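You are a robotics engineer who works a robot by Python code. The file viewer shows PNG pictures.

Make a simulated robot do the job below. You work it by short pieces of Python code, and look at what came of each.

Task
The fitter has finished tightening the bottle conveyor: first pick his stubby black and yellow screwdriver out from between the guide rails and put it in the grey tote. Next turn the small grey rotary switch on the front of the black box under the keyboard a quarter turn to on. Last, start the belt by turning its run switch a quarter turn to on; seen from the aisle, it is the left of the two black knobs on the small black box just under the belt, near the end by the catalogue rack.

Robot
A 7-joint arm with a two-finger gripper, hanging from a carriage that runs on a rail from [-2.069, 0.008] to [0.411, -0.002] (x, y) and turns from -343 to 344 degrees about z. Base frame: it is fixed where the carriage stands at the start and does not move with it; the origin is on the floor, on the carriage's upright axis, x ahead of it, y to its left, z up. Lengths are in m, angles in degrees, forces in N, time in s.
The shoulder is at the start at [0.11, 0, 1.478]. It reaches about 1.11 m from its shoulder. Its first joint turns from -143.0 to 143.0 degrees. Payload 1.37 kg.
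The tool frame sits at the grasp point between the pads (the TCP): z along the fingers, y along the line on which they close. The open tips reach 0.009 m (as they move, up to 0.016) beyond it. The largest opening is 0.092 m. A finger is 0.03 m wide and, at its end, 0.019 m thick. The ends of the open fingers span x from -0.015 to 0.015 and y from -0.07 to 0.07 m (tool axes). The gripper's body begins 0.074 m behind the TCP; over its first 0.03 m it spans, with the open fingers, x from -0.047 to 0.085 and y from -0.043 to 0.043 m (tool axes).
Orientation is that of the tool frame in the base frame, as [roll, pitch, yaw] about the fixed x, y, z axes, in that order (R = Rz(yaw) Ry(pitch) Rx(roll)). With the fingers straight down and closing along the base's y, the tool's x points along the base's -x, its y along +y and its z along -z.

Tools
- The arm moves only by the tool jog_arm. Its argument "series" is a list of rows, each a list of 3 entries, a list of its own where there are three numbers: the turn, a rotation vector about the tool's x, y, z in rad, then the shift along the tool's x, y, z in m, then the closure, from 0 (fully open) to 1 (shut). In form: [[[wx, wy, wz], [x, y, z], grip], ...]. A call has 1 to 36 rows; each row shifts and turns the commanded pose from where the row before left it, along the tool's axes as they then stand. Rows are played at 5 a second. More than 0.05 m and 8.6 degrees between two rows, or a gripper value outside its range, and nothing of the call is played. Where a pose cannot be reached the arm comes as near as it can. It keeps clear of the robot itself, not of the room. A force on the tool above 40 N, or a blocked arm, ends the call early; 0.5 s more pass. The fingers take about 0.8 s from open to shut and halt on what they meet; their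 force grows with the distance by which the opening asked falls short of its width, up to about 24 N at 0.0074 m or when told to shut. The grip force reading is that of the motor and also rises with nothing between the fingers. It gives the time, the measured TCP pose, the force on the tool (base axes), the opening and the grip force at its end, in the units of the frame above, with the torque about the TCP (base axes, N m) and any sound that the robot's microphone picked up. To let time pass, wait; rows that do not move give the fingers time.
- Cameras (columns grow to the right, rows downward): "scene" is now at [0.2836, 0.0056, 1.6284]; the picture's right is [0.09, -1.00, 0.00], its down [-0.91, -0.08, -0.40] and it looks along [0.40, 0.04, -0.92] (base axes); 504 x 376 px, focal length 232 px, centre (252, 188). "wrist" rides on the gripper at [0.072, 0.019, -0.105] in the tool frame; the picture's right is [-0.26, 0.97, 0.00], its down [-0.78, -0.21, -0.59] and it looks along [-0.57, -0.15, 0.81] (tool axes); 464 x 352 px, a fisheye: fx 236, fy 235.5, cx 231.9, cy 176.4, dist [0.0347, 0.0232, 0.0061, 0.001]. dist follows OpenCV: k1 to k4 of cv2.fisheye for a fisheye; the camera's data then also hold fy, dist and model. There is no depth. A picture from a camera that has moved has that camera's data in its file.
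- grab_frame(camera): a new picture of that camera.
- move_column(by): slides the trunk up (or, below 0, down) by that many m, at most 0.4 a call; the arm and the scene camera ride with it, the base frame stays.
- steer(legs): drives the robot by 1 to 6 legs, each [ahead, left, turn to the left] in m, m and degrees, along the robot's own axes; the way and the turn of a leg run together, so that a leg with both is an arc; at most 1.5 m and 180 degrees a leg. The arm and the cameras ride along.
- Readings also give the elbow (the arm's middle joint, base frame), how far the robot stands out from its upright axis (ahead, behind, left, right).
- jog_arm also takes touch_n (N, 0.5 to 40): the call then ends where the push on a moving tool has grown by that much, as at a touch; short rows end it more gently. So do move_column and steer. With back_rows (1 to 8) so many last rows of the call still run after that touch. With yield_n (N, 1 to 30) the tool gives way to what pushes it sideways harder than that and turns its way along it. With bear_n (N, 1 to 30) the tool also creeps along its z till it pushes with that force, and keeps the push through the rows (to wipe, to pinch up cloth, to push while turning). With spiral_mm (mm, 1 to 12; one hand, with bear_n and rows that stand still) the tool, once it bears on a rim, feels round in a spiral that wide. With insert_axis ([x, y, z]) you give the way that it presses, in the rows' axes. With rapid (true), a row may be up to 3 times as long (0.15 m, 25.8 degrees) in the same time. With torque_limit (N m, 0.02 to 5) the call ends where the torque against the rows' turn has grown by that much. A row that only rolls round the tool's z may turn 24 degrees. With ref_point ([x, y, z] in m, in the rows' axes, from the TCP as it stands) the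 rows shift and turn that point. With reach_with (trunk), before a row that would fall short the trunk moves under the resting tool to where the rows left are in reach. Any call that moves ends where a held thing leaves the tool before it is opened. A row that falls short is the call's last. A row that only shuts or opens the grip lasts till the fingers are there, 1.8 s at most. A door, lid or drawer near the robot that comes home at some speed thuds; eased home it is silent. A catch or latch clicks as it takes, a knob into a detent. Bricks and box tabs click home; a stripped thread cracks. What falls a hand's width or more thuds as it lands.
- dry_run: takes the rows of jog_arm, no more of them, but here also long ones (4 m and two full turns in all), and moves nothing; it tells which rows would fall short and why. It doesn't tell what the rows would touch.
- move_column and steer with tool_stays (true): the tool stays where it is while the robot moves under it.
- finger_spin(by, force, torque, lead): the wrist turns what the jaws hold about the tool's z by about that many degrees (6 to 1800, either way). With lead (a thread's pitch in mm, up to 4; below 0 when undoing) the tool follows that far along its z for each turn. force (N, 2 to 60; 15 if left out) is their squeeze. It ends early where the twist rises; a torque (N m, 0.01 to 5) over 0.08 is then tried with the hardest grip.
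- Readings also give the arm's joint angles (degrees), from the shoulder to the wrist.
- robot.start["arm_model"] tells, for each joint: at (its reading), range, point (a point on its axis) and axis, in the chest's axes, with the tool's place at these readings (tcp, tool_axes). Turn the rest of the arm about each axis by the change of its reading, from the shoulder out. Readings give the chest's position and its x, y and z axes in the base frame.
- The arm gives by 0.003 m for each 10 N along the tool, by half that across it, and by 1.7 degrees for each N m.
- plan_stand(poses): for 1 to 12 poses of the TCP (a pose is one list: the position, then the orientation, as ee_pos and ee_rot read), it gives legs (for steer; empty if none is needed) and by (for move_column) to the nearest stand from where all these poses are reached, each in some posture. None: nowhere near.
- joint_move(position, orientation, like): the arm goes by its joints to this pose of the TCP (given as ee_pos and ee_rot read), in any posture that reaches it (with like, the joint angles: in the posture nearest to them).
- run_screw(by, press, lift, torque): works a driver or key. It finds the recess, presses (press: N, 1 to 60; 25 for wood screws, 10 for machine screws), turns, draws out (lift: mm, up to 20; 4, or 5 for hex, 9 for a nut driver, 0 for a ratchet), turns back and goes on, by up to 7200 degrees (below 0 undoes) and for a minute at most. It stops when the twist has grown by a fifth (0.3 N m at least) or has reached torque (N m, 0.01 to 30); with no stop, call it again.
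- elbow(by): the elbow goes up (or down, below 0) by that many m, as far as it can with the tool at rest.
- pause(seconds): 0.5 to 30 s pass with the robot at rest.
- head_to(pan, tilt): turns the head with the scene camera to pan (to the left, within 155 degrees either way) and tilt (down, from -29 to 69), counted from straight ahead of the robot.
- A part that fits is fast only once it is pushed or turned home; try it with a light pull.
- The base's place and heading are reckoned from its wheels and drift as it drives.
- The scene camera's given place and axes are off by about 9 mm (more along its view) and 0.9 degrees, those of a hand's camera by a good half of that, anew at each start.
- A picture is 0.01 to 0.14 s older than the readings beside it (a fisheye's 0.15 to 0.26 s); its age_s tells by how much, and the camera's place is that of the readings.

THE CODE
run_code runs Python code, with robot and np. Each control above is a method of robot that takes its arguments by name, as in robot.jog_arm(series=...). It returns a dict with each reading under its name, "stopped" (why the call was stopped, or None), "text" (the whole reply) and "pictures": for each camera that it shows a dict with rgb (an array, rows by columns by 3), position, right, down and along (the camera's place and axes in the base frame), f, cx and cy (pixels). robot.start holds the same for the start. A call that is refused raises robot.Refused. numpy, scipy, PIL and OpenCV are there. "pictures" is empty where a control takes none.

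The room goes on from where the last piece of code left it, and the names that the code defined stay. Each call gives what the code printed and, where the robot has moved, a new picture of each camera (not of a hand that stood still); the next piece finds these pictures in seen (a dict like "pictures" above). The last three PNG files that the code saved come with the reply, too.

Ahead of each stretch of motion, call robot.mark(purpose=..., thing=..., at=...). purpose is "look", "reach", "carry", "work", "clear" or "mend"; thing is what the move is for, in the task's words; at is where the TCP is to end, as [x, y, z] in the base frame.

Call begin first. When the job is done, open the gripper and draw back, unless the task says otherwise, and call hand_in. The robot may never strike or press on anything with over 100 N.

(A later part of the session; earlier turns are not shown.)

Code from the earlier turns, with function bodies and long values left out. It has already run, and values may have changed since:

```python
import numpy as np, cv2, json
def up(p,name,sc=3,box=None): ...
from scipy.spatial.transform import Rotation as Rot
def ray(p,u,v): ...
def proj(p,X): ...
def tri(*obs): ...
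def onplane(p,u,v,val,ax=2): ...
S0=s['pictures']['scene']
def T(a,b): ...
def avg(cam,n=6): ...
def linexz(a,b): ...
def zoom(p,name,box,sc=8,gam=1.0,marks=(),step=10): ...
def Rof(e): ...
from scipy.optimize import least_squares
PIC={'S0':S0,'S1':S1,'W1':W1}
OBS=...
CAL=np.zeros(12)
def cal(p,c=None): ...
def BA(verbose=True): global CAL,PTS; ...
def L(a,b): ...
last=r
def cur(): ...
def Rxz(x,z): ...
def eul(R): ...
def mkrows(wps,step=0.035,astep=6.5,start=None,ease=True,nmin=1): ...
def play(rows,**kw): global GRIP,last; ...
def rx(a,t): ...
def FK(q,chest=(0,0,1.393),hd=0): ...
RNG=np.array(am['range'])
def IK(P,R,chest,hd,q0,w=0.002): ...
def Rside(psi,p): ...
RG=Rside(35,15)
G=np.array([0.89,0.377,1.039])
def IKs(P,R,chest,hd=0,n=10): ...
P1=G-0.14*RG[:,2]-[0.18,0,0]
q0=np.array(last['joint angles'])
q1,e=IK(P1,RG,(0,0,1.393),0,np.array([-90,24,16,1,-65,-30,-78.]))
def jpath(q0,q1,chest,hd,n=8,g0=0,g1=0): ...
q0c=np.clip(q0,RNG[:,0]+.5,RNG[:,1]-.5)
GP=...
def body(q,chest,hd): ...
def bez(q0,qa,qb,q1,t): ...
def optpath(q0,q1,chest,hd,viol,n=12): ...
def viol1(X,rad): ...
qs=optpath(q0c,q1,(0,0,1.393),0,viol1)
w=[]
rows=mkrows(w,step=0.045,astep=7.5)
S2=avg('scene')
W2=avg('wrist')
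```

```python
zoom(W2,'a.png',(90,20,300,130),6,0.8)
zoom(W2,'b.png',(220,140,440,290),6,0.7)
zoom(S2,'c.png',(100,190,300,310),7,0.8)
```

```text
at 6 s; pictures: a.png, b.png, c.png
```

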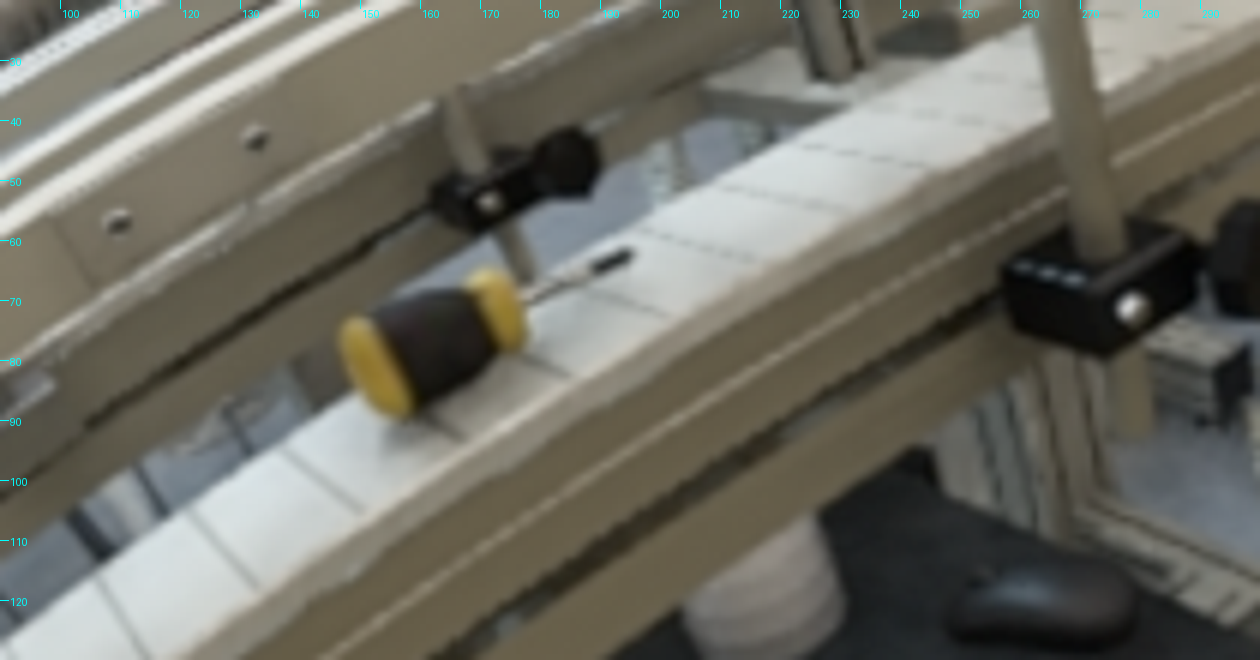

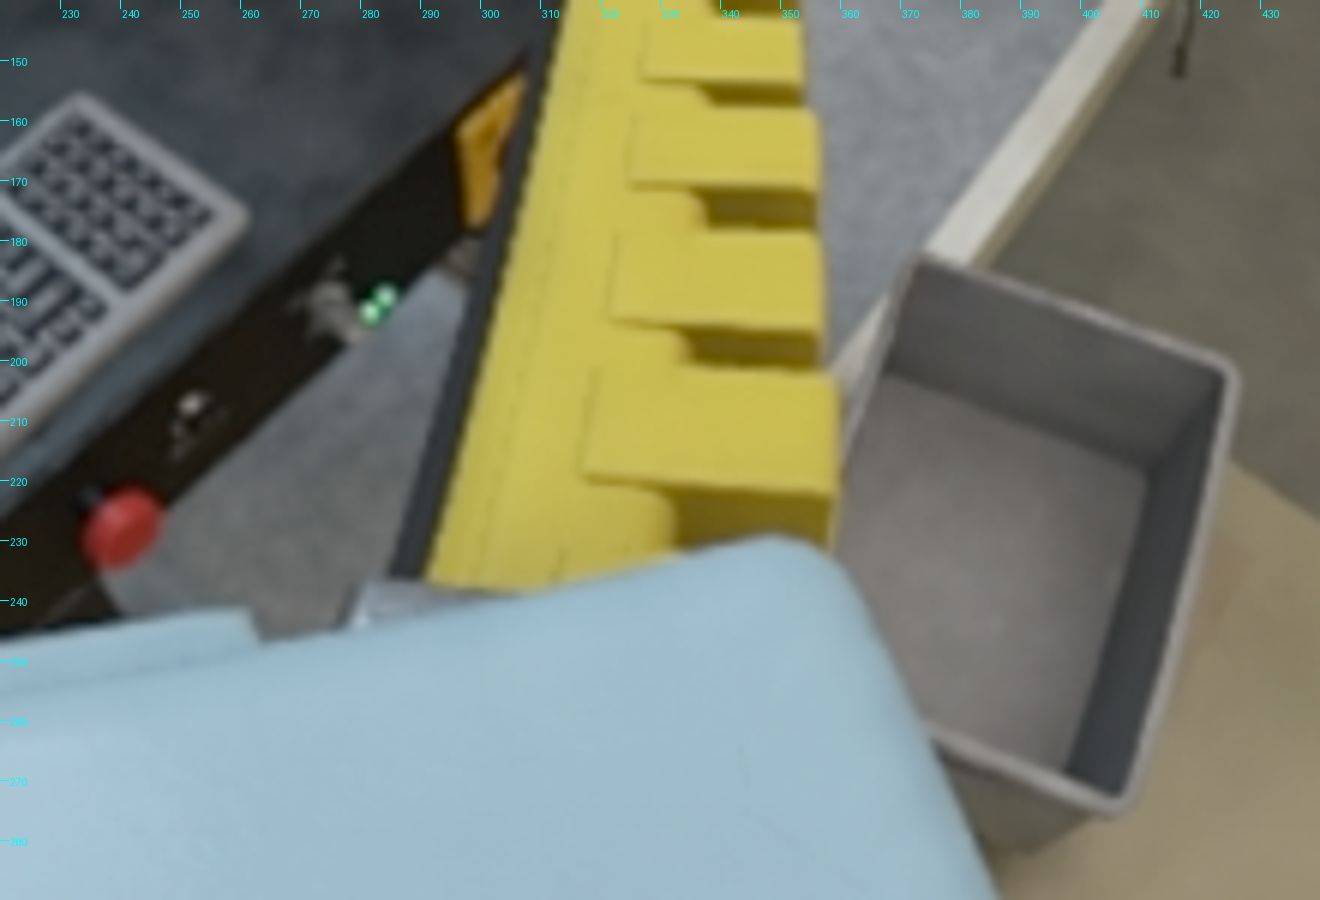

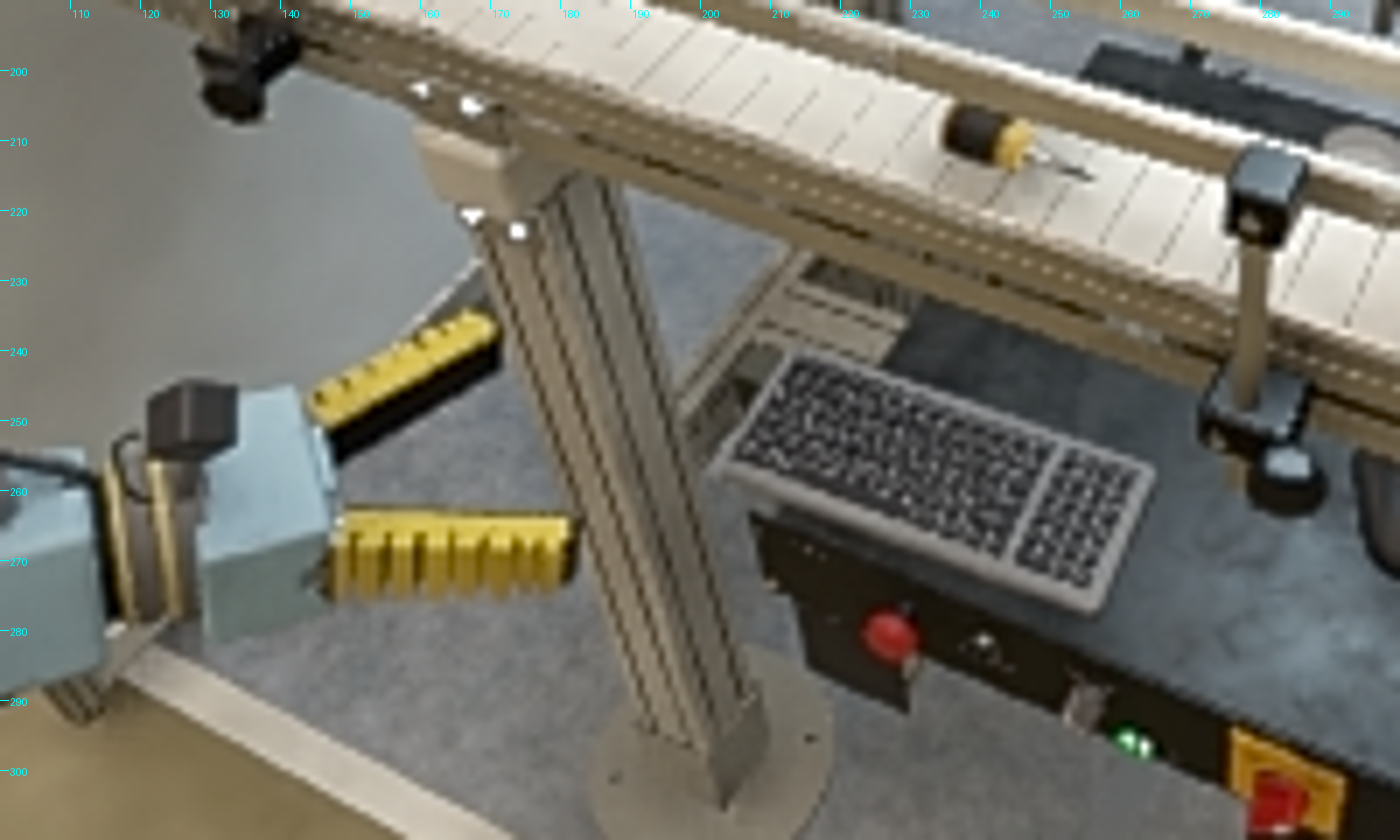

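```python
OBS['led']['W2']=(283,190.7);OBS['estop']['W2']=(240.5,228);OBS['kb']['W2']=(233.3,155.3);OBS['grey']['W2']=(276,192)
OBS['lb1']['W2']=(346,21.3);OBS['lb2']['W2']=(353.5,17.2)
OBS['tip']={'W2':(195.5,62.2),'S2':(256.3,215.4),'S0':(181,88)}
OBS['lb3']={'W2':(19.5,253.5),'S2':(160,202.7)}
OBS['lb4']={'W2':(34,239.5),'S2':(167.2,205)}
OBS['lb5']={'W2':(68.8,274.7),'S2':(167.3,220.8)}
OBS['lb6']={'W2':(81.3,263.8),'S2':(174,223)}
OBS['bb']={'W2':(278.6,71.5),'S2':(273.8,252.5),'S0':(211.2,122.7)}
OBS['t1']={'W2':(373,181.8),'W1':(246,36)}
OBS['t2']={'W2':(408.5,276),'S0':(254.3,279)}
OBS['hc']={'W2':(161,77),'S2':(239.3,209.4),'S0':(159.3,85)}
OBS['fl']={'W2':(172.8,71.6),'S2':(244.6,210.7),'S0':(165.8,86.4)}
BA()
c2=cal(W2)
print('butt',onplane(c2,152,81.3,PTS['hc'][2]))
z=PTS['t1'][2];print('tote',onplane(c2,426,200,z),onplane(cal(S0),245.2,230,z),onplane(c2,411,218,0.005),onplane(c2,367,202,0.005))
```

```text
cal [-0.0063  0.0036  0.0166  0.0016 -0.0095  0.016   0.0037  0.0055 -0.0086
  0.0017 -0.0035  0.0052] 15.111994518032455
cap1 [ 0.8965 -0.0865  1.2115] {'S0': (0.0, 0.0), 'W1': (-0.0, -0.1), 'S1': (0.1, -0.4)}
led [0.8087 0.2473 0.6152] {'S0': (-0.2, 0.0), 'W1': (-0.1, 0.1), 'S1': (-0.1, 0.2), 'W2': (-0.0, -0.1)}
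fb1 [ 0.8199 -0.2042  0.0155] {'S0': (0.1, -0.3), 'W1': (0.0, -0.2)}
fb2 [ 0.8377 -0.062   0.0178] {'S0': (0.0, -0.1), 'W1': (-0.1, -0.1), 'S1': (-0.1, -0.1)}
fb3 [ 0.9528 -0.2247  0.0181] {'S0': (0.1, 0.1), 'W1': (-0.1, -0.1), 'S1': (-0.1, -0.2)}
kb [0.9454 0.2911 0.7128] {'S0': (-0.3, -0.2), 'W1': (-0.4, -0.6), 'S1': (0.0, -0.0), 'W2': (-0.2, -0.2)}
estop [0.7876 0.415  0.6598] {'S0': (0.1, -0.0), 'W1': (-0.0, -0.2), 'S1': (0.1, -0.1), 'W2': (-0.1, 0.0)}
lb1 [ 0.846  -0.1214  0.962 ] {'S0': (-0.0, -0.1), 'W1': (0.0, 0.3), 'S1': (-0.2, 0.1), 'W2': (0.4, 0.1)}
lb2 [ 0.8444 -0.1615  0.9635] {'S0': (-0.2, -0.1), 'W1': (0.2, 0.4), 'S1': (0.2, 0.4), 'W2': (0.2, 0.2)}
pb [0.8083 0.0648 0.6741] {'W1': (-0.0, -0.0), 'S1': (-0.0, -0.1)}
grey [0.796  0.2795 0.6564] {'S0': (-0.1, -0.3), 'W1': (0.0, 0.8), 'S1': (-0.2, 0.0), 'W2': (0.7, 0.2)}
tip [0.8999 0.3143 1.02  ] {'W2': (-0.2, -0.1), 'S2': (0.1, 0.2), 'S0': (0.1, 0.2)}
lb3 [0.8485 0.769  0.9667] {'W2': (-0.0, 0.0), 'S2': (0.1, 0.0)}
lb4 [0.8497 0.7285 0.9663] {'W2': (-0.0, 0.0), 'S2': (0.1, 0.1)}
lb5 [0.8504 0.7654 0.8501] {'W2': (0.0, -0.0), 'S2': (-0.1, -0.1)}
lb6 [0.855  0.7297 0.8458] {'W2': (0.1, -0.0), 'S2': (-0.1, -0.1)}
bb [0.8062 0.2053 0.9635] {'W2': (0.1, 0.1), 'S2': (-0.0, 0.0), 'S0': (-0.0, -0.3)}
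t1 [ 0.7134 -0.2685  0.1866] {'W2': (0.2, 0.1), 'W1': (0.1, 0.2)}
t2 [0.3364 0.0253 0.1781] {'W2': (-0.1, -0.2), 'S0': (-0.1, 0.3)}
hc [0.8959 0.3856 1.0313] {'W2': (-0.1, -0.0), 'S2': (0.1, -0.3), 'S0': (0.0, 0.5)}
fl [0.8953 0.3629 1.0288] {'W2': (-0.3, -0.1), 'S2': (-0.0, 0.5), 'S0': (0.3, 0.1)}
butt [0.9015 0.4016 1.0313]
tote [ 0.4447 -0.3472  0.1866] [0.6166 0.1018 0.1866] [ 0.4542 -0.3382  0.005 ] [ 0.7068 -0.2649  0.005 ]
at 6 s; pictures: none, as the robot has not moved
```

```python
robot.mark(purpose="reach",thing="stubby black and yellow screwdriver",at=[0.893,0.384,1.036])
last=robot.steer(legs=[[0.18,-0.0007,0]]);print(last['text'])
S3=avg('scene');W3=avg('wrist')
print(S3['position'],W3['position'])
for n in('hc','fl','tip','bb','kb','lb1'):print(n,proj(cal(W3),PTS[n]),proj(cal(S3),PTS[n]))
zoom(W3,'a.png',(0,0,464,352),3,0.8,[proj(cal(W3),X) for X in PTS.values()],20)
zoom(S3,'b.png',(60,170,300,376),6,0.8,[proj(cal(S3),X) for X in PTS.values()])
```

```text
clock: 8.1
ee_pos: [0.7784, 0.455, 1.075]
ee_rot: [-179.2, -75.3, -35.8]
force: [0.3, -0.5, 0.8]
ft_torque: [0.01, -0.02, 0.02]
gripper_width: 0.0917
finger_force: 0.0
joint angles: [-96.1, 27.2, 18.5, -2.9, -69.7, -29.3, -71.3]
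elbow: [0.4241, 0.4448, 1.2203]
trunk travel left (down, up): [-0.312, 0.269]
robot x, y, heading: [0.1767, 0.0005, 0.4]
stands out: [0.65, 0.14, 0.638, 0.1]
chest position: [0.1784, -0.0005, 1.3947]
chest axes: [[1.0, 0.0016, 0.0001], [-0.0016, 1.0, 0.0], [-0.0001, 0.0, 1.0]]
head pan, tilt: [24.9, 38.1]
[0.4846 0.0401 1.6712] [0.6972 0.4868 1.1721]
hc [221.738  103.4813] [215.8198 241.799 ]
fl [237.3914  95.3889] [221.5762 244.5816]
tip [264.766   81.7285] [235.0995 250.0379]
bb [367.2104 101.4846] [253.3945 296.9935]
kb [279.4452 187.1803] [249.5188 288.7082]
lb1 [411.8015  34.3306] [370.304  333.3646]
at 8 s; pictures: scene, wrist, a.png, b.png
```

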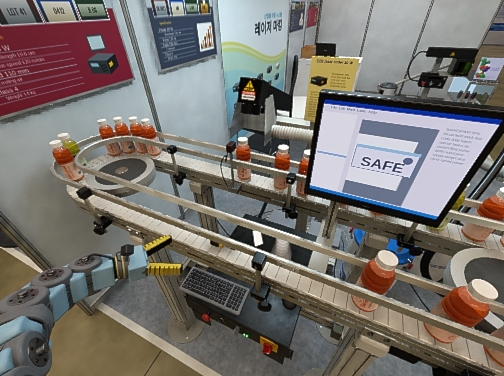

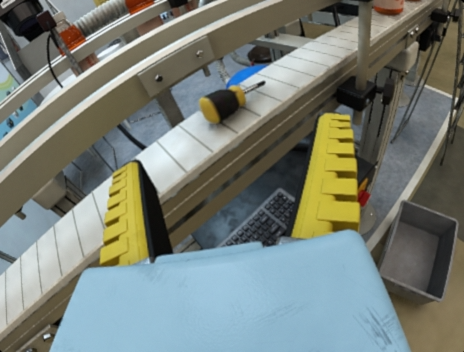

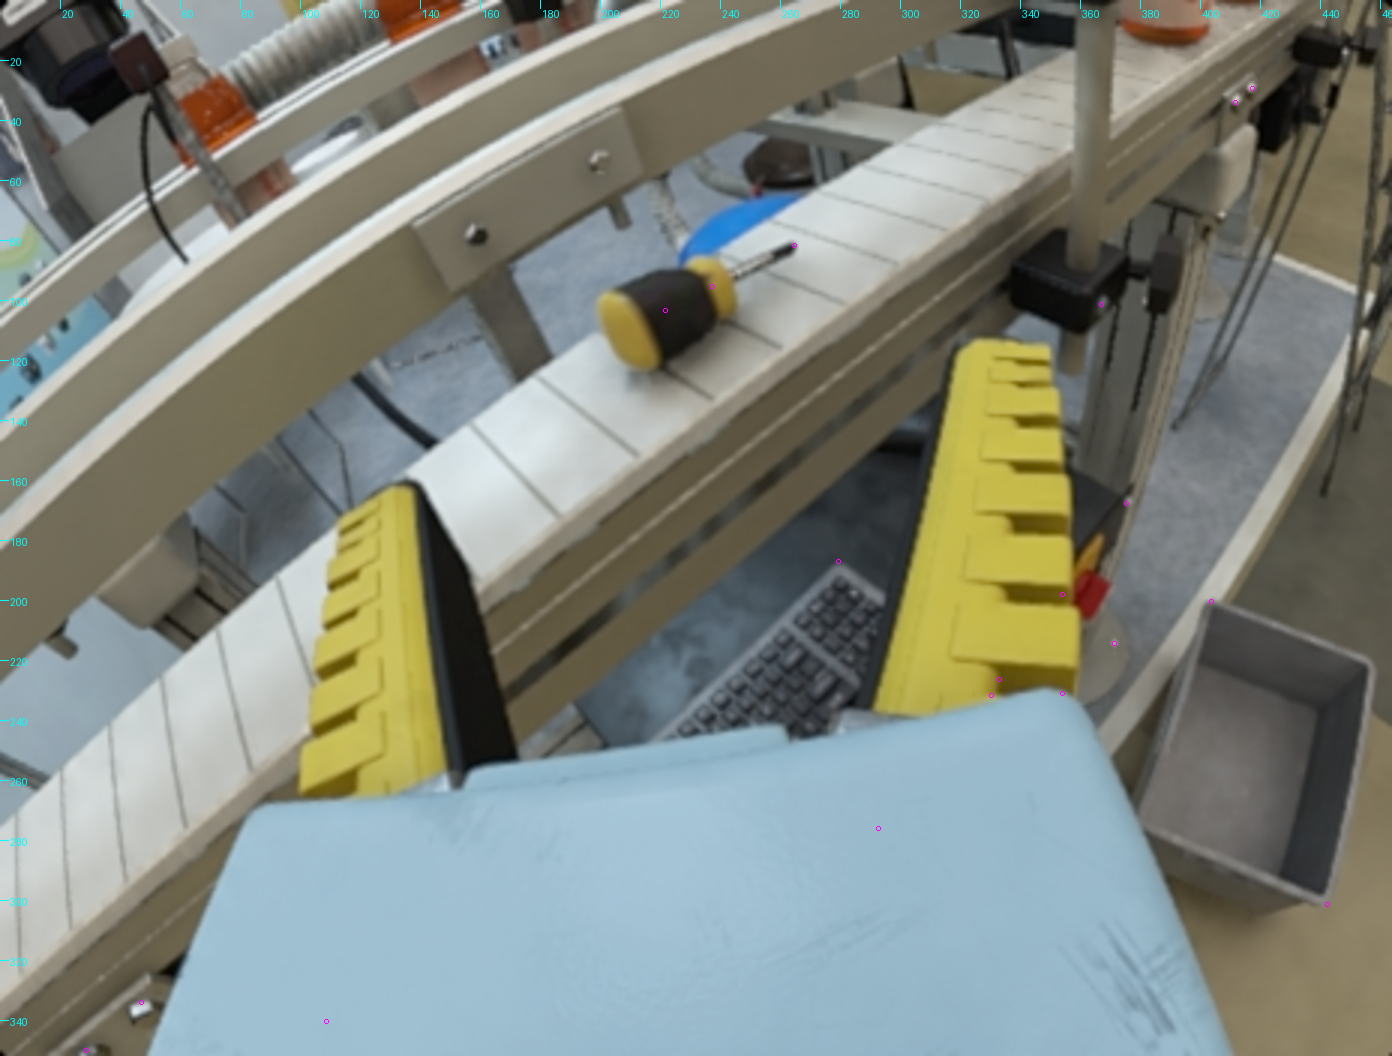

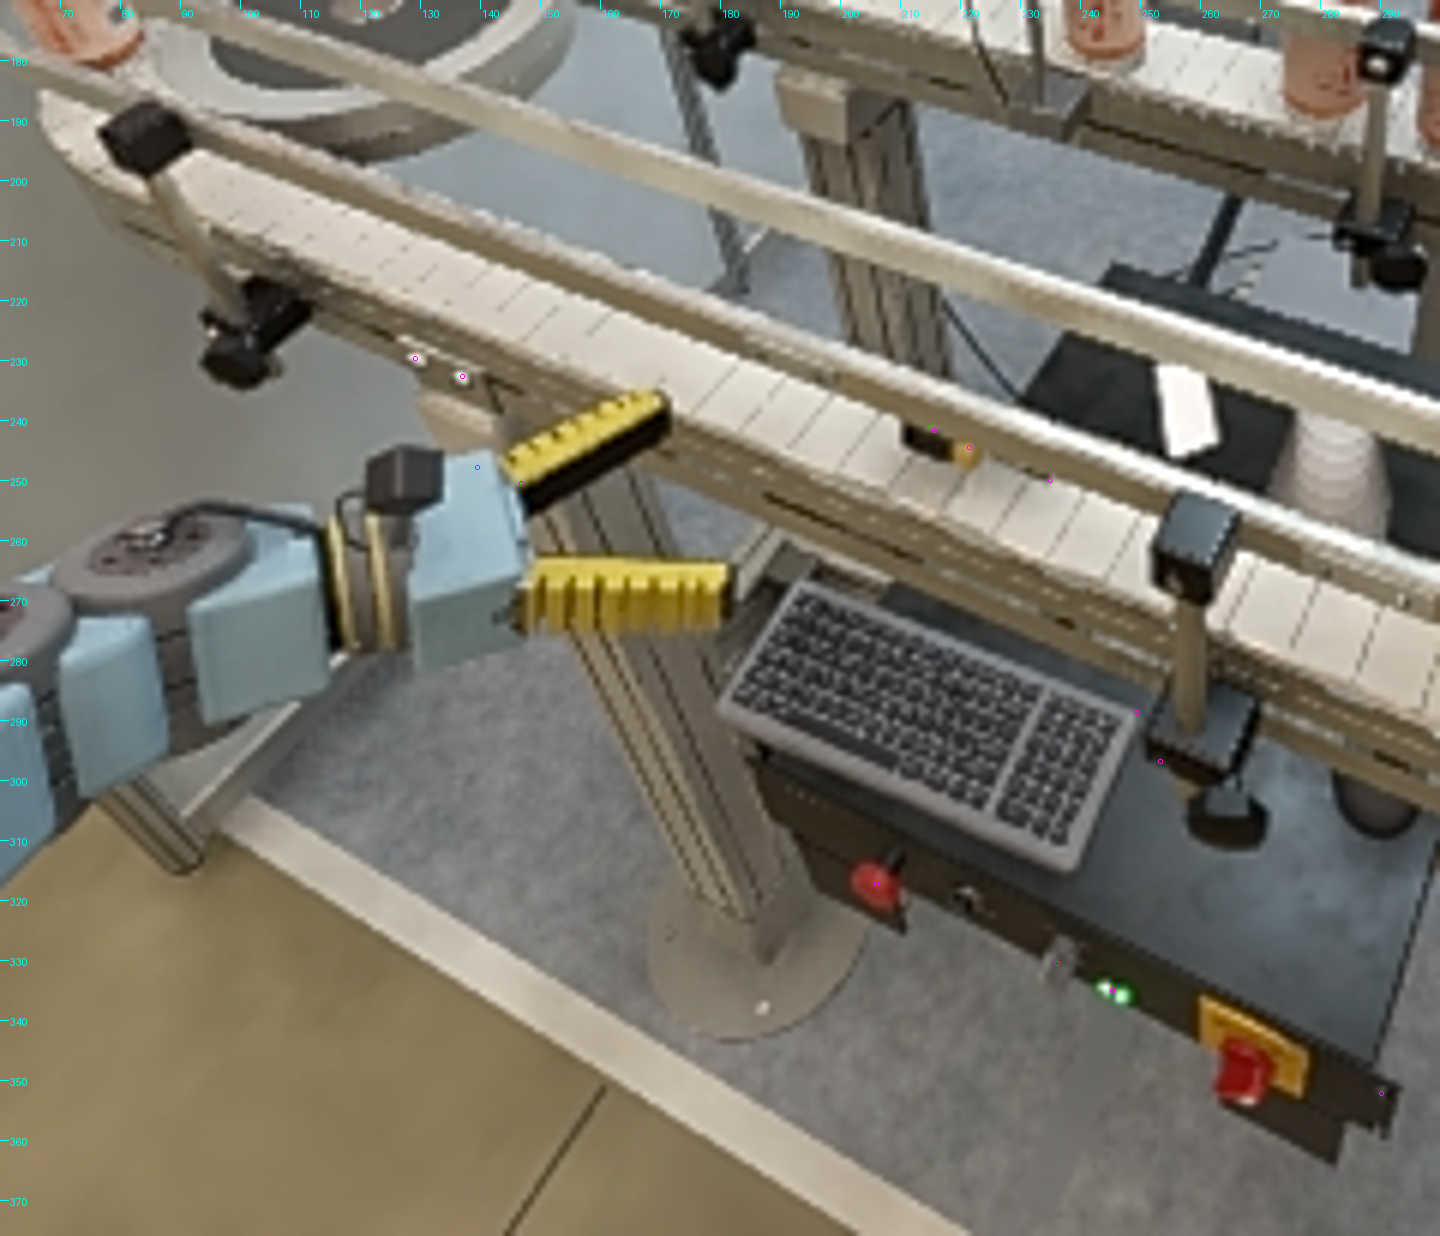

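```python
PIC['W3']=W3;PIC['S3']=S3
OBS['tip']['W3']=(265.3,82.6);OBS['fl']['W3']=(237.4,96);OBS['hc']['W3']=(221,104.3);OBS['kb']['W3']=(280.5,188);OBS['t1']['W3']=(402.5,200.5);OBS['t2']['W3']=(443,301)
OBS['lb4']['W3']=(46.8,336.3);OBS['lb1']['W3']=(411.8,33.5);OBS['lb2']['W3']=(417,29.3);OBS['bb']['W3']=(366.8,102)
OBS['rb1']={'W2':(109.7,57.3),'W3':(158.7,77.8)};OBS['rb2']={'W2':(132.5,43),'W3':(199.8,53.7)}
OBS['lb3']['S3']=(129.4,229.8);OBS['lb4']['S3']=(137,232.7);OBS['estop']['S3']=(206,317.5);OBS['led']['S3']=(245.6,335.3);OBS['kb']['S3']=(249.6,288.5)
TP2=np.array([0.6016,0.4543,1.0755]);TR2=Rof([-179.4,-75.3,-35.7])
FO={'W2':[(350,115.3),(112.7,173),(321.7,113.5),(136.7,161.8)],'S2':[(181.4,267.9),(168.3,234),(182,263.9),(171.1,236.9)]}
def BA(verbose=True):
    global CAL,PTS
    names=list(OBS);X0=[tri(*[(cal(PIC[k]),*uv) for k,uv in OBS[n].items()])[0] for n in names]
    sig=np.array([.005,.005,.008,.009,.009,.009,.003,.003,.005,.006,.006,.006])
    def f(x):
        C={k:cal(p,x[:12]) for k,p in PIC.items()};res=list(x[:12]/sig)
        for i,n in enumerate(names):
            X=x[12+3*i:15+3*i]
            for k,uv in OBS[n].items(): res+=list((proj(C[k],X)-uv)/0.5)
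            if n.startswith('fb'): res.append((X[2]-0.018)/0.012)
        ya,za,yb,zb=x[-4:];res+=[(ya-.07)/.0015,(zb-.009)/.0015]
        for k in FO:
            for X,uv in zip([(.015,ya,za),(.015,-ya,za),(.015,yb,zb),(.015,-yb,zb)],FO[k]): res+=list((proj(C[k],TP2+TR2@X)-uv)/(2.5 if k[0]=='W' else 0.7))
        return np.array(res)
    o=least_squares(f,np.r_[CAL,np.ravel(X0),.07,0,.055,.009],loss='soft_l1',x_scale=0.01)
    CAL=o.x[:12];PTS={n:o.x[12+3*i:15+3*i] for i,n in enumerate(names)}
    print('cal',CAL,o.cost,o.x[-4:])
    if verbose:
      for n in names: print(n,PTS[n],{k:tuple((proj(cal(PIC[k]),PTS[n])-uv).round(1).tolist()) for k,uv in OBS[n].items()})
BA()
c3=cal(W3);c2=cal(W2)
print('slat',tri((c3,638/3,456/3),(c2,90+362/6,20+512/6)),tri((c3,540/3,376/3),(c2,90+286/6,20+448/6)),tri((c3,712/3,398/3),(c2,90+467/6,20+440/6)))
print('rail bottom',onplane(c3,450/3,292/3,PTS['rb1'][0]+.002,0),onplane(c3,643/3,180/3,PTS['rb1'][0]+.002,0),'top',onplane(c3,413/3,225/3,PTS['rb1'][0]+.002,0))
zoom(W3,'a.png',(170,60,290,150),11,0.7)
```

```text
cal [-0.0058  0.0046  0.017   0.0029 -0.0095  0.0158  0.0015  0.0053 -0.0058
  0.0001 -0.0019  0.0062] 26.185000758505673 [0.0715 0.0006 0.0577 0.0078]
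cap1 [ 0.8992 -0.0875  1.2091] {'S0': (-0.0, 0.2), 'W1': (0.0, -0.0), 'S1': (0.1, -0.3)}
led [0.8112 0.2475 0.6114] {'S0': (-0.1, 0.0), 'W1': (-0.1, -0.0), 'S1': (-0.1, 0.2), 'W2': (-0.0, -0.1), 'S3': (-0.1, -0.2)}
fb1 [ 0.8234 -0.2049  0.0115] {'S0': (0.1, -0.4), 'W1': (-0.0, -0.3)}
fb2 [ 0.8407 -0.0624  0.0148] {'S0': (0.0, -0.2), 'W1': (-0.1, -0.2), 'S1': (-0.0, -0.1)}
fb3 [ 0.9558 -0.2252  0.0158] {'S0': (0.1, 0.0), 'W1': (-0.1, -0.2), 'S1': (-0.0, -0.2)}
kb [0.9469 0.2915 0.71  ] {'S0': (-0.3, -0.1), 'W1': (-0.3, -1.0), 'S1': (-0.0, 0.2), 'W2': (0.1, -0.1), 'W3': (-0.7, -0.7), 'S3': (-0.1, 0.3)}
estop [0.7898 0.4157 0.6566] {'S0': (0.1, -0.1), 'W1': (0.0, -0.3), 'S1': (0.1, -0.1), 'W2': (0.1, 0.2), 'S3': (0.1, -0.4)}
lb1 [ 0.8485 -0.1227  0.9595] {'S0': (0.0, -0.2), 'W1': (0.2, 0.5), 'S1': (-0.1, 0.1), 'W2': (0.6, -0.1), 'W3': (0.0, 0.6)}
lb2 [ 0.8474 -0.1628  0.9605] {'S0': (-0.2, -0.2), 'W1': (0.3, 0.7), 'S1': (0.3, 0.4), 'W2': (0.2, 0.1), 'W3': (0.2, 0.3)}
pb [0.8112 0.0647 0.67  ] {'W1': (-0.0, -0.0), 'S1': (-0.0, -0.0)}
grey [0.7986 0.2799 0.6528] {'S0': (-0.1, -0.3), 'W1': (0.1, 0.7), 'S1': (-0.2, 0.0), 'W2': (0.7, 0.2)}
tip [0.9018 0.3151 1.0174] {'W2': (-0.1, 0.2), 'S2': (-0.0, 0.3), 'S0': (0.0, 0.3), 'W3': (-0.1, -0.3)}
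lb3 [0.8487 0.7672 0.9668] {'W2': (-0.1, 0.0), 'S2': (0.2, 0.2), 'S3': (0.0, 0.0)}
lb4 [0.8484 0.7267 0.968 ] {'W2': (-0.7, 0.1), 'S2': (-0.1, 0.1), 'W3': (0.3, -0.2), 'S3': (-0.2, 0.1)}
lb5 [0.85   0.7635 0.8515] {'W2': (0.0, -0.0), 'S2': (-0.0, -0.0)}
lb6 [0.855  0.7284 0.8467] {'W2': (0.0, -0.0), 'S2': (-0.1, -0.1)}
bb [0.8092 0.2057 0.9604] {'W2': (0.0, 0.4), 'S2': (-0.0, -0.0), 'S0': (0.0, -0.4), 'W3': (0.1, -0.1)}
t1 [ 0.717  -0.2694  0.1775] {'W2': (-0.4, 0.2), 'W1': (-0.0, 0.1), 'W3': (0.6, -0.1)}
t2 [0.3371 0.0254 0.1771] {'W2': (0.2, -0.6), 'S0': (-0.3, 0.3), 'W3': (-0.3, 0.1)}
hc [0.8994 0.3868 1.0286] {'W2': (-0.5, 0.4), 'S2': (0.1, -0.5), 'S0': (0.1, 0.3), 'W3': (0.2, -0.2)}
fl [0.8979 0.3638 1.0264] {'W2': (-0.4, 0.1), 'S2': (-0.1, 0.5), 'S0': (0.3, 0.1), 'W3': (0.1, -0.1)}
rb1 [0.8543 0.4488 1.1115] {'W2': (-0.0, 0.1), 'W3': (0.0, -0.1)}
rb2 [0.8505 0.4131 1.1126] {'W2': (-0.0, 0.1), 'W3': (0.0, -0.1)}
slat (array([0.8615, 0.4329, 1.0124]), [0.0004, 0.0004]) (array([0.9453, 0.4297, 1.0072]), [0.0005, 0.0005]) (array([0.8626, 0.3983, 1.012 ]), [0.0004, 0.0004])
rail bottom [0.8563 0.4612 1.1013] [0.8563 0.4    1.0992] top [0.8563 0.4609 1.1212]
at 8 s; pictures: a.png
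```

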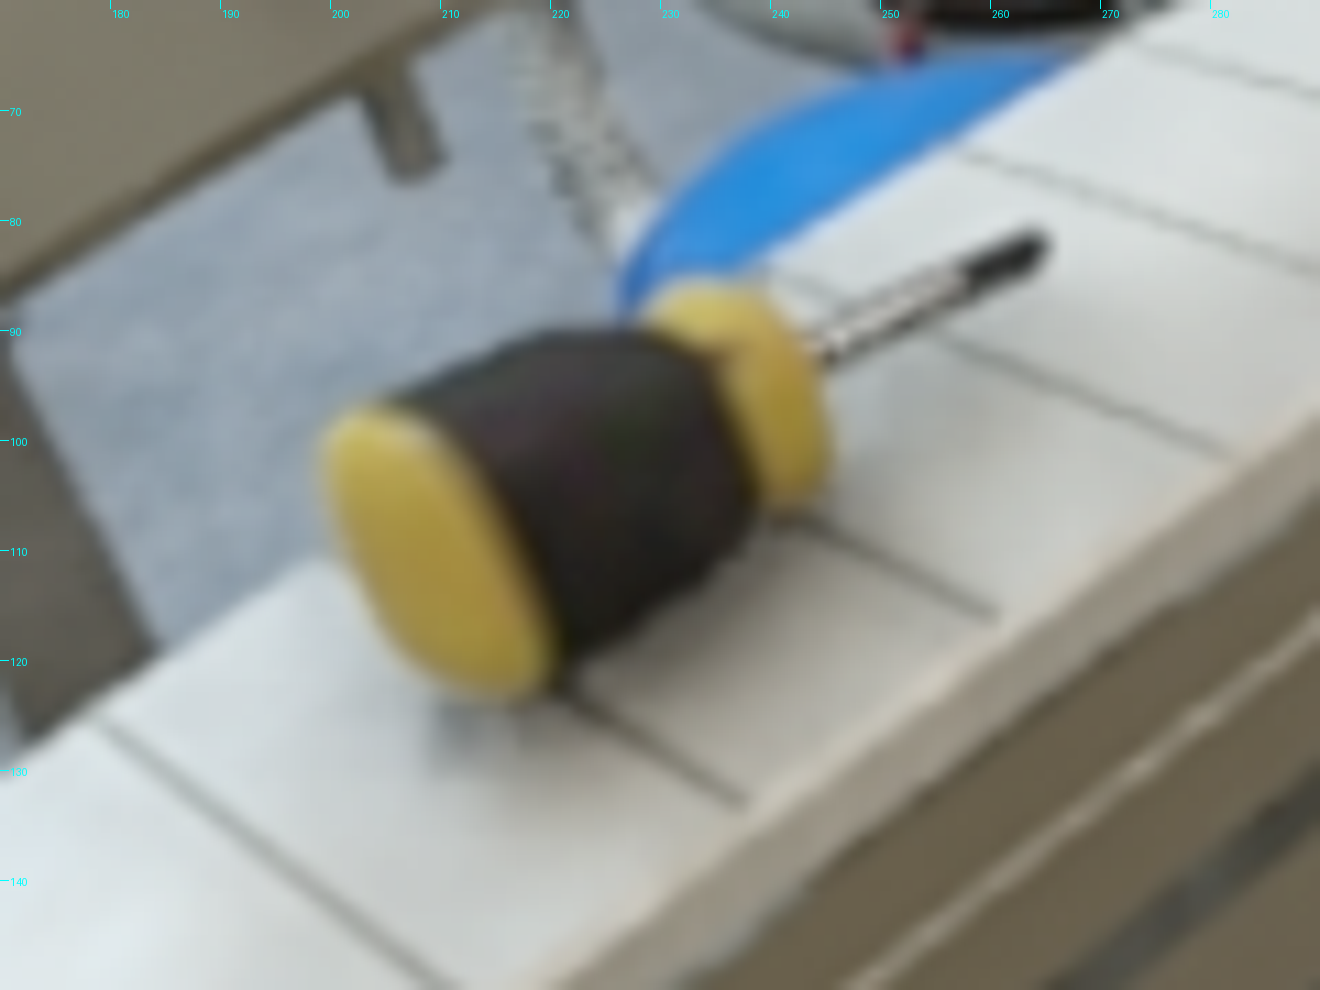

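```python
print('butt',onplane(c3,208,111,1.029))
RG=Rside(40,17.5);G=np.array([0.900,0.3815,1.034])
rows=mkrows([(G-0.03*RG[:,2],RG,0.08)],step=0.02,astep=4)
print(len(rows),robot.dry_run(series=rows)['text'])
robot.mark(purpose="reach",thing="stubby black and yellow screwdriver",at=G.tolist())
play(rows)
W4=avg('wrist');S4=avg('scene')
zoom(W4,'a.png',(60,20,400,290),4,0.8,[proj(cal(W4),X) for X in list(PTS.values())+[G]],20)
zoom(S4,'b.png',(130,200,280,310),8,0.8)
```

```text
butt [0.9024 0.4039 1.029 ]
8 every row is in reach
clock: 10.2
ee_pos: [0.8788, 0.3992, 1.0436]
ee_rot: [180.0, -72.4, -39.9]
force: [-0.4, -0.6, 0.1]
ft_torque: [0.01, -0.02, -0.04]
gripper_width: 0.0851
finger_force: 0.8
joint angles: [-65.9, 25.8, 5.2, -0.9, -69.3, -29.9, -73.3]
elbow: [0.5326, 0.4147, 1.1977]
joints allow a turn about the tool's z of: [250.0, -100.0]
trunk travel left (down, up): [-0.312, 0.269]
robot x, y, heading: [0.1765, -0.0023, 0.1]
stands out: [0.752, 0.14, 0.595, 0.102]
chest position: [0.1789, -0.0004, 1.3947]
chest axes: [[1.0, 0.0017, -0.0001], [-0.0017, 1.0, 0.0001], [0.0001, -0.0001, 1.0]]
head pan, tilt: [24.9, 38.1]
at 10 s; pictures: scene, wrist, a.png, b.png
```

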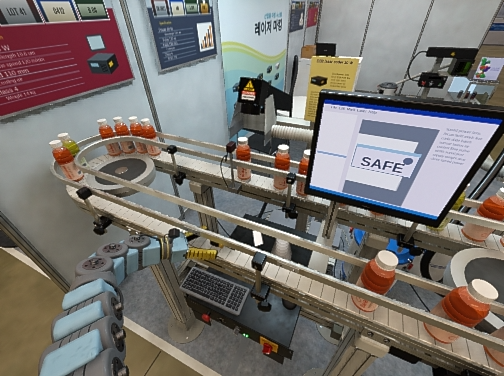

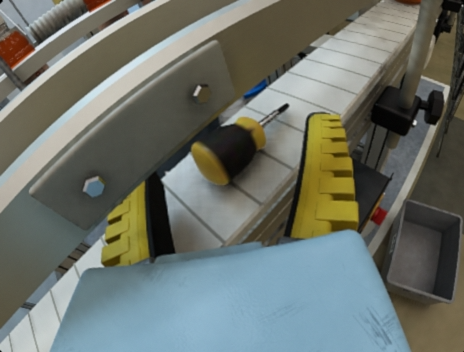

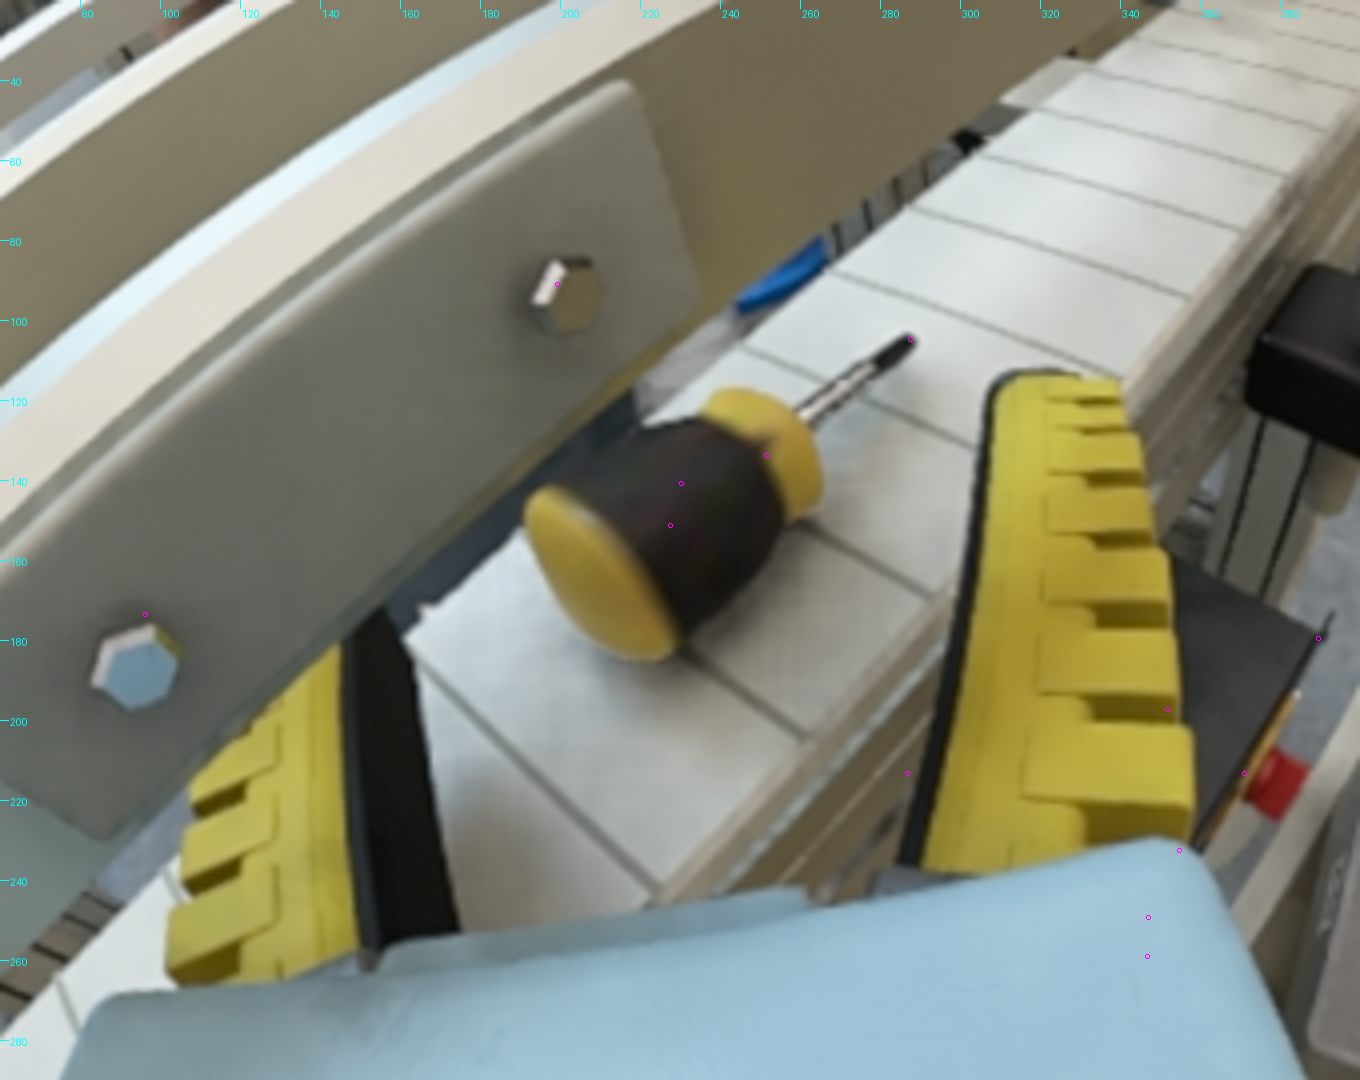

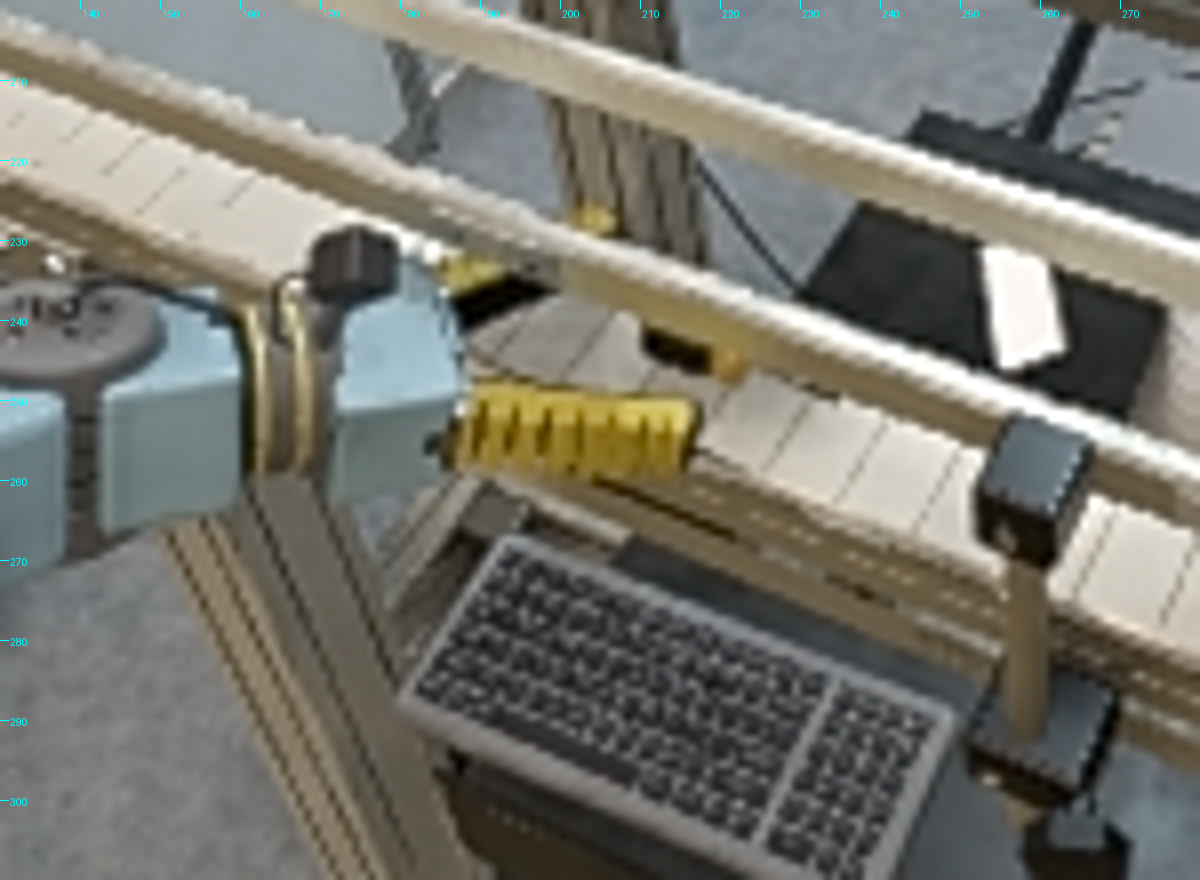

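```python
c4=cal(W4)
print('slat',tri((c3,638/3,456/3),(c4,60+660/4,20+893/4)),tri((c3,712/3,398/3),(c4,60+808/4,20+737/4)),tri((c3,540/3,376/3),(c4,60+405/4,20+640/4)))
print('bolts',tri((c3,158.7,77.8),(c4,94.5,187)),tri((c3,199.8,53.7),(c4,202.5,94)))
print('plate bottom',tri((c3,450/3,292/3),(c4,60+105/4,20+840/4)),tri((c3,643/3,180/3),(c4,60+700/4,20+305/4)))
print('butt',tri((c3,208,111),(c4,208.5,164.5)),'fl',tri((c3,237.4,96),(c4,250.5,133.5)))
```

```text
slat (array([0.8607, 0.4333, 1.0128]), [0.0003, 0.0003]) (array([0.8601, 0.3995, 1.014 ]), [0.0004, 0.0004]) (array([0.9435, 0.4311, 1.0087]), [0.0006, 0.0006])
bolts (array([0.8473, 0.4505, 1.1138]), [0.0003, 0.0003]) (array([0.8459, 0.4151, 1.1142]), [0.0002, 0.0002])
plate bottom (array([0.85  , 0.4621, 1.1039]), [0.0002, 0.0002]) (array([0.8526, 0.4013, 1.1011]), [0.0007, 0.0007])
butt (array([0.9031, 0.4031, 1.0283]), [0.0006, 0.0006]) fl (array([0.9007, 0.3625, 1.0243]), [0.0002, 0.0002])
at 10 s; pictures: none, as the robot has not moved
```

```python
G=np.array([0.9008,0.3812,1.034])
rows=mkrows([(G,RG,0.15)],step=0.006,ease=False)
play(rows,touch_n=5)
if not last['stopped']:
    Z=[0,0,0]
    play([[Z,Z,g] for g in (0.3,0.42,0.54,0.7,1.0,1.0)])
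W5=avg('wrist');S5=avg('scene')
zoom(W5,'a.png',(60,20,400,290),4,0.8,[],20)
zoom(S5,'b.png',(130,200,280,310),8,0.8)
```

```text
clock: 12.1
ee_pos: [0.9013, 0.3827, 1.0328]
ee_rot: [179.9, -72.5, -39.9]
force: [0.6, -0.6, 0.3]
ft_torque: [0.0, 0.02, 0.0]
gripper_width: 0.0778
finger_force: 1.3
joint angles: [-59.1, 25.5, 2.3, -0.9, -70.9, -29.6, -72.6]
elbow: [0.5564, 0.3988, 1.1916]
joints allow a turn about the tool's z of: [250.0, -100.0]
trunk travel left (down, up): [-0.312, 0.269]
robot x, y, heading: [0.1765, -0.0023, 0.1]
stands out: [0.773, 0.14, 0.578, 0.106]
chest position: [0.1782, -0.0005, 1.3947]
chest axes: [[1.0, 0.0017, 0.0001], [-0.0017, 1.0, 0.0], [-0.0001, 0.0, 1.0]]
head pan, tilt: [24.9, 38.1]
clock: 14.0
ee_pos: [0.9, 0.3801, 1.0347]
ee_rot: [179.4, -72.4, -39.5]
force: [-0.8, -0.7, 1.0]
mean force: [0.08, 0.04, 0.4]
ft_torque: [-0.04, -0.01, 0.01]
gripper_width: 0.0472
finger_force: 24.7
joint angles: [-59.7, 25.6, 2.7, -1.0, -70.7, -29.6, -72.7]
elbow: [0.5555, 0.3952, 1.1933]
joints allow a turn about the tool's z of: [250.0, -100.0]
trunk travel left (down, up): [-0.312, 0.269]
robot x, y, heading: [0.1765, -0.0023, 0.1]
stands out: [0.762, 0.14, 0.578, 0.106]
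chest position: [0.1781, -0.0006, 1.3947]
chest axes: [[1.0, 0.0015, 0.0], [-0.0015, 1.0, -0.0001], [0.0, 0.0001, 1.0]]
head pan, tilt: [24.9, 38.1]
at 14 s; pictures: scene, wrist, a.png, b.png
```

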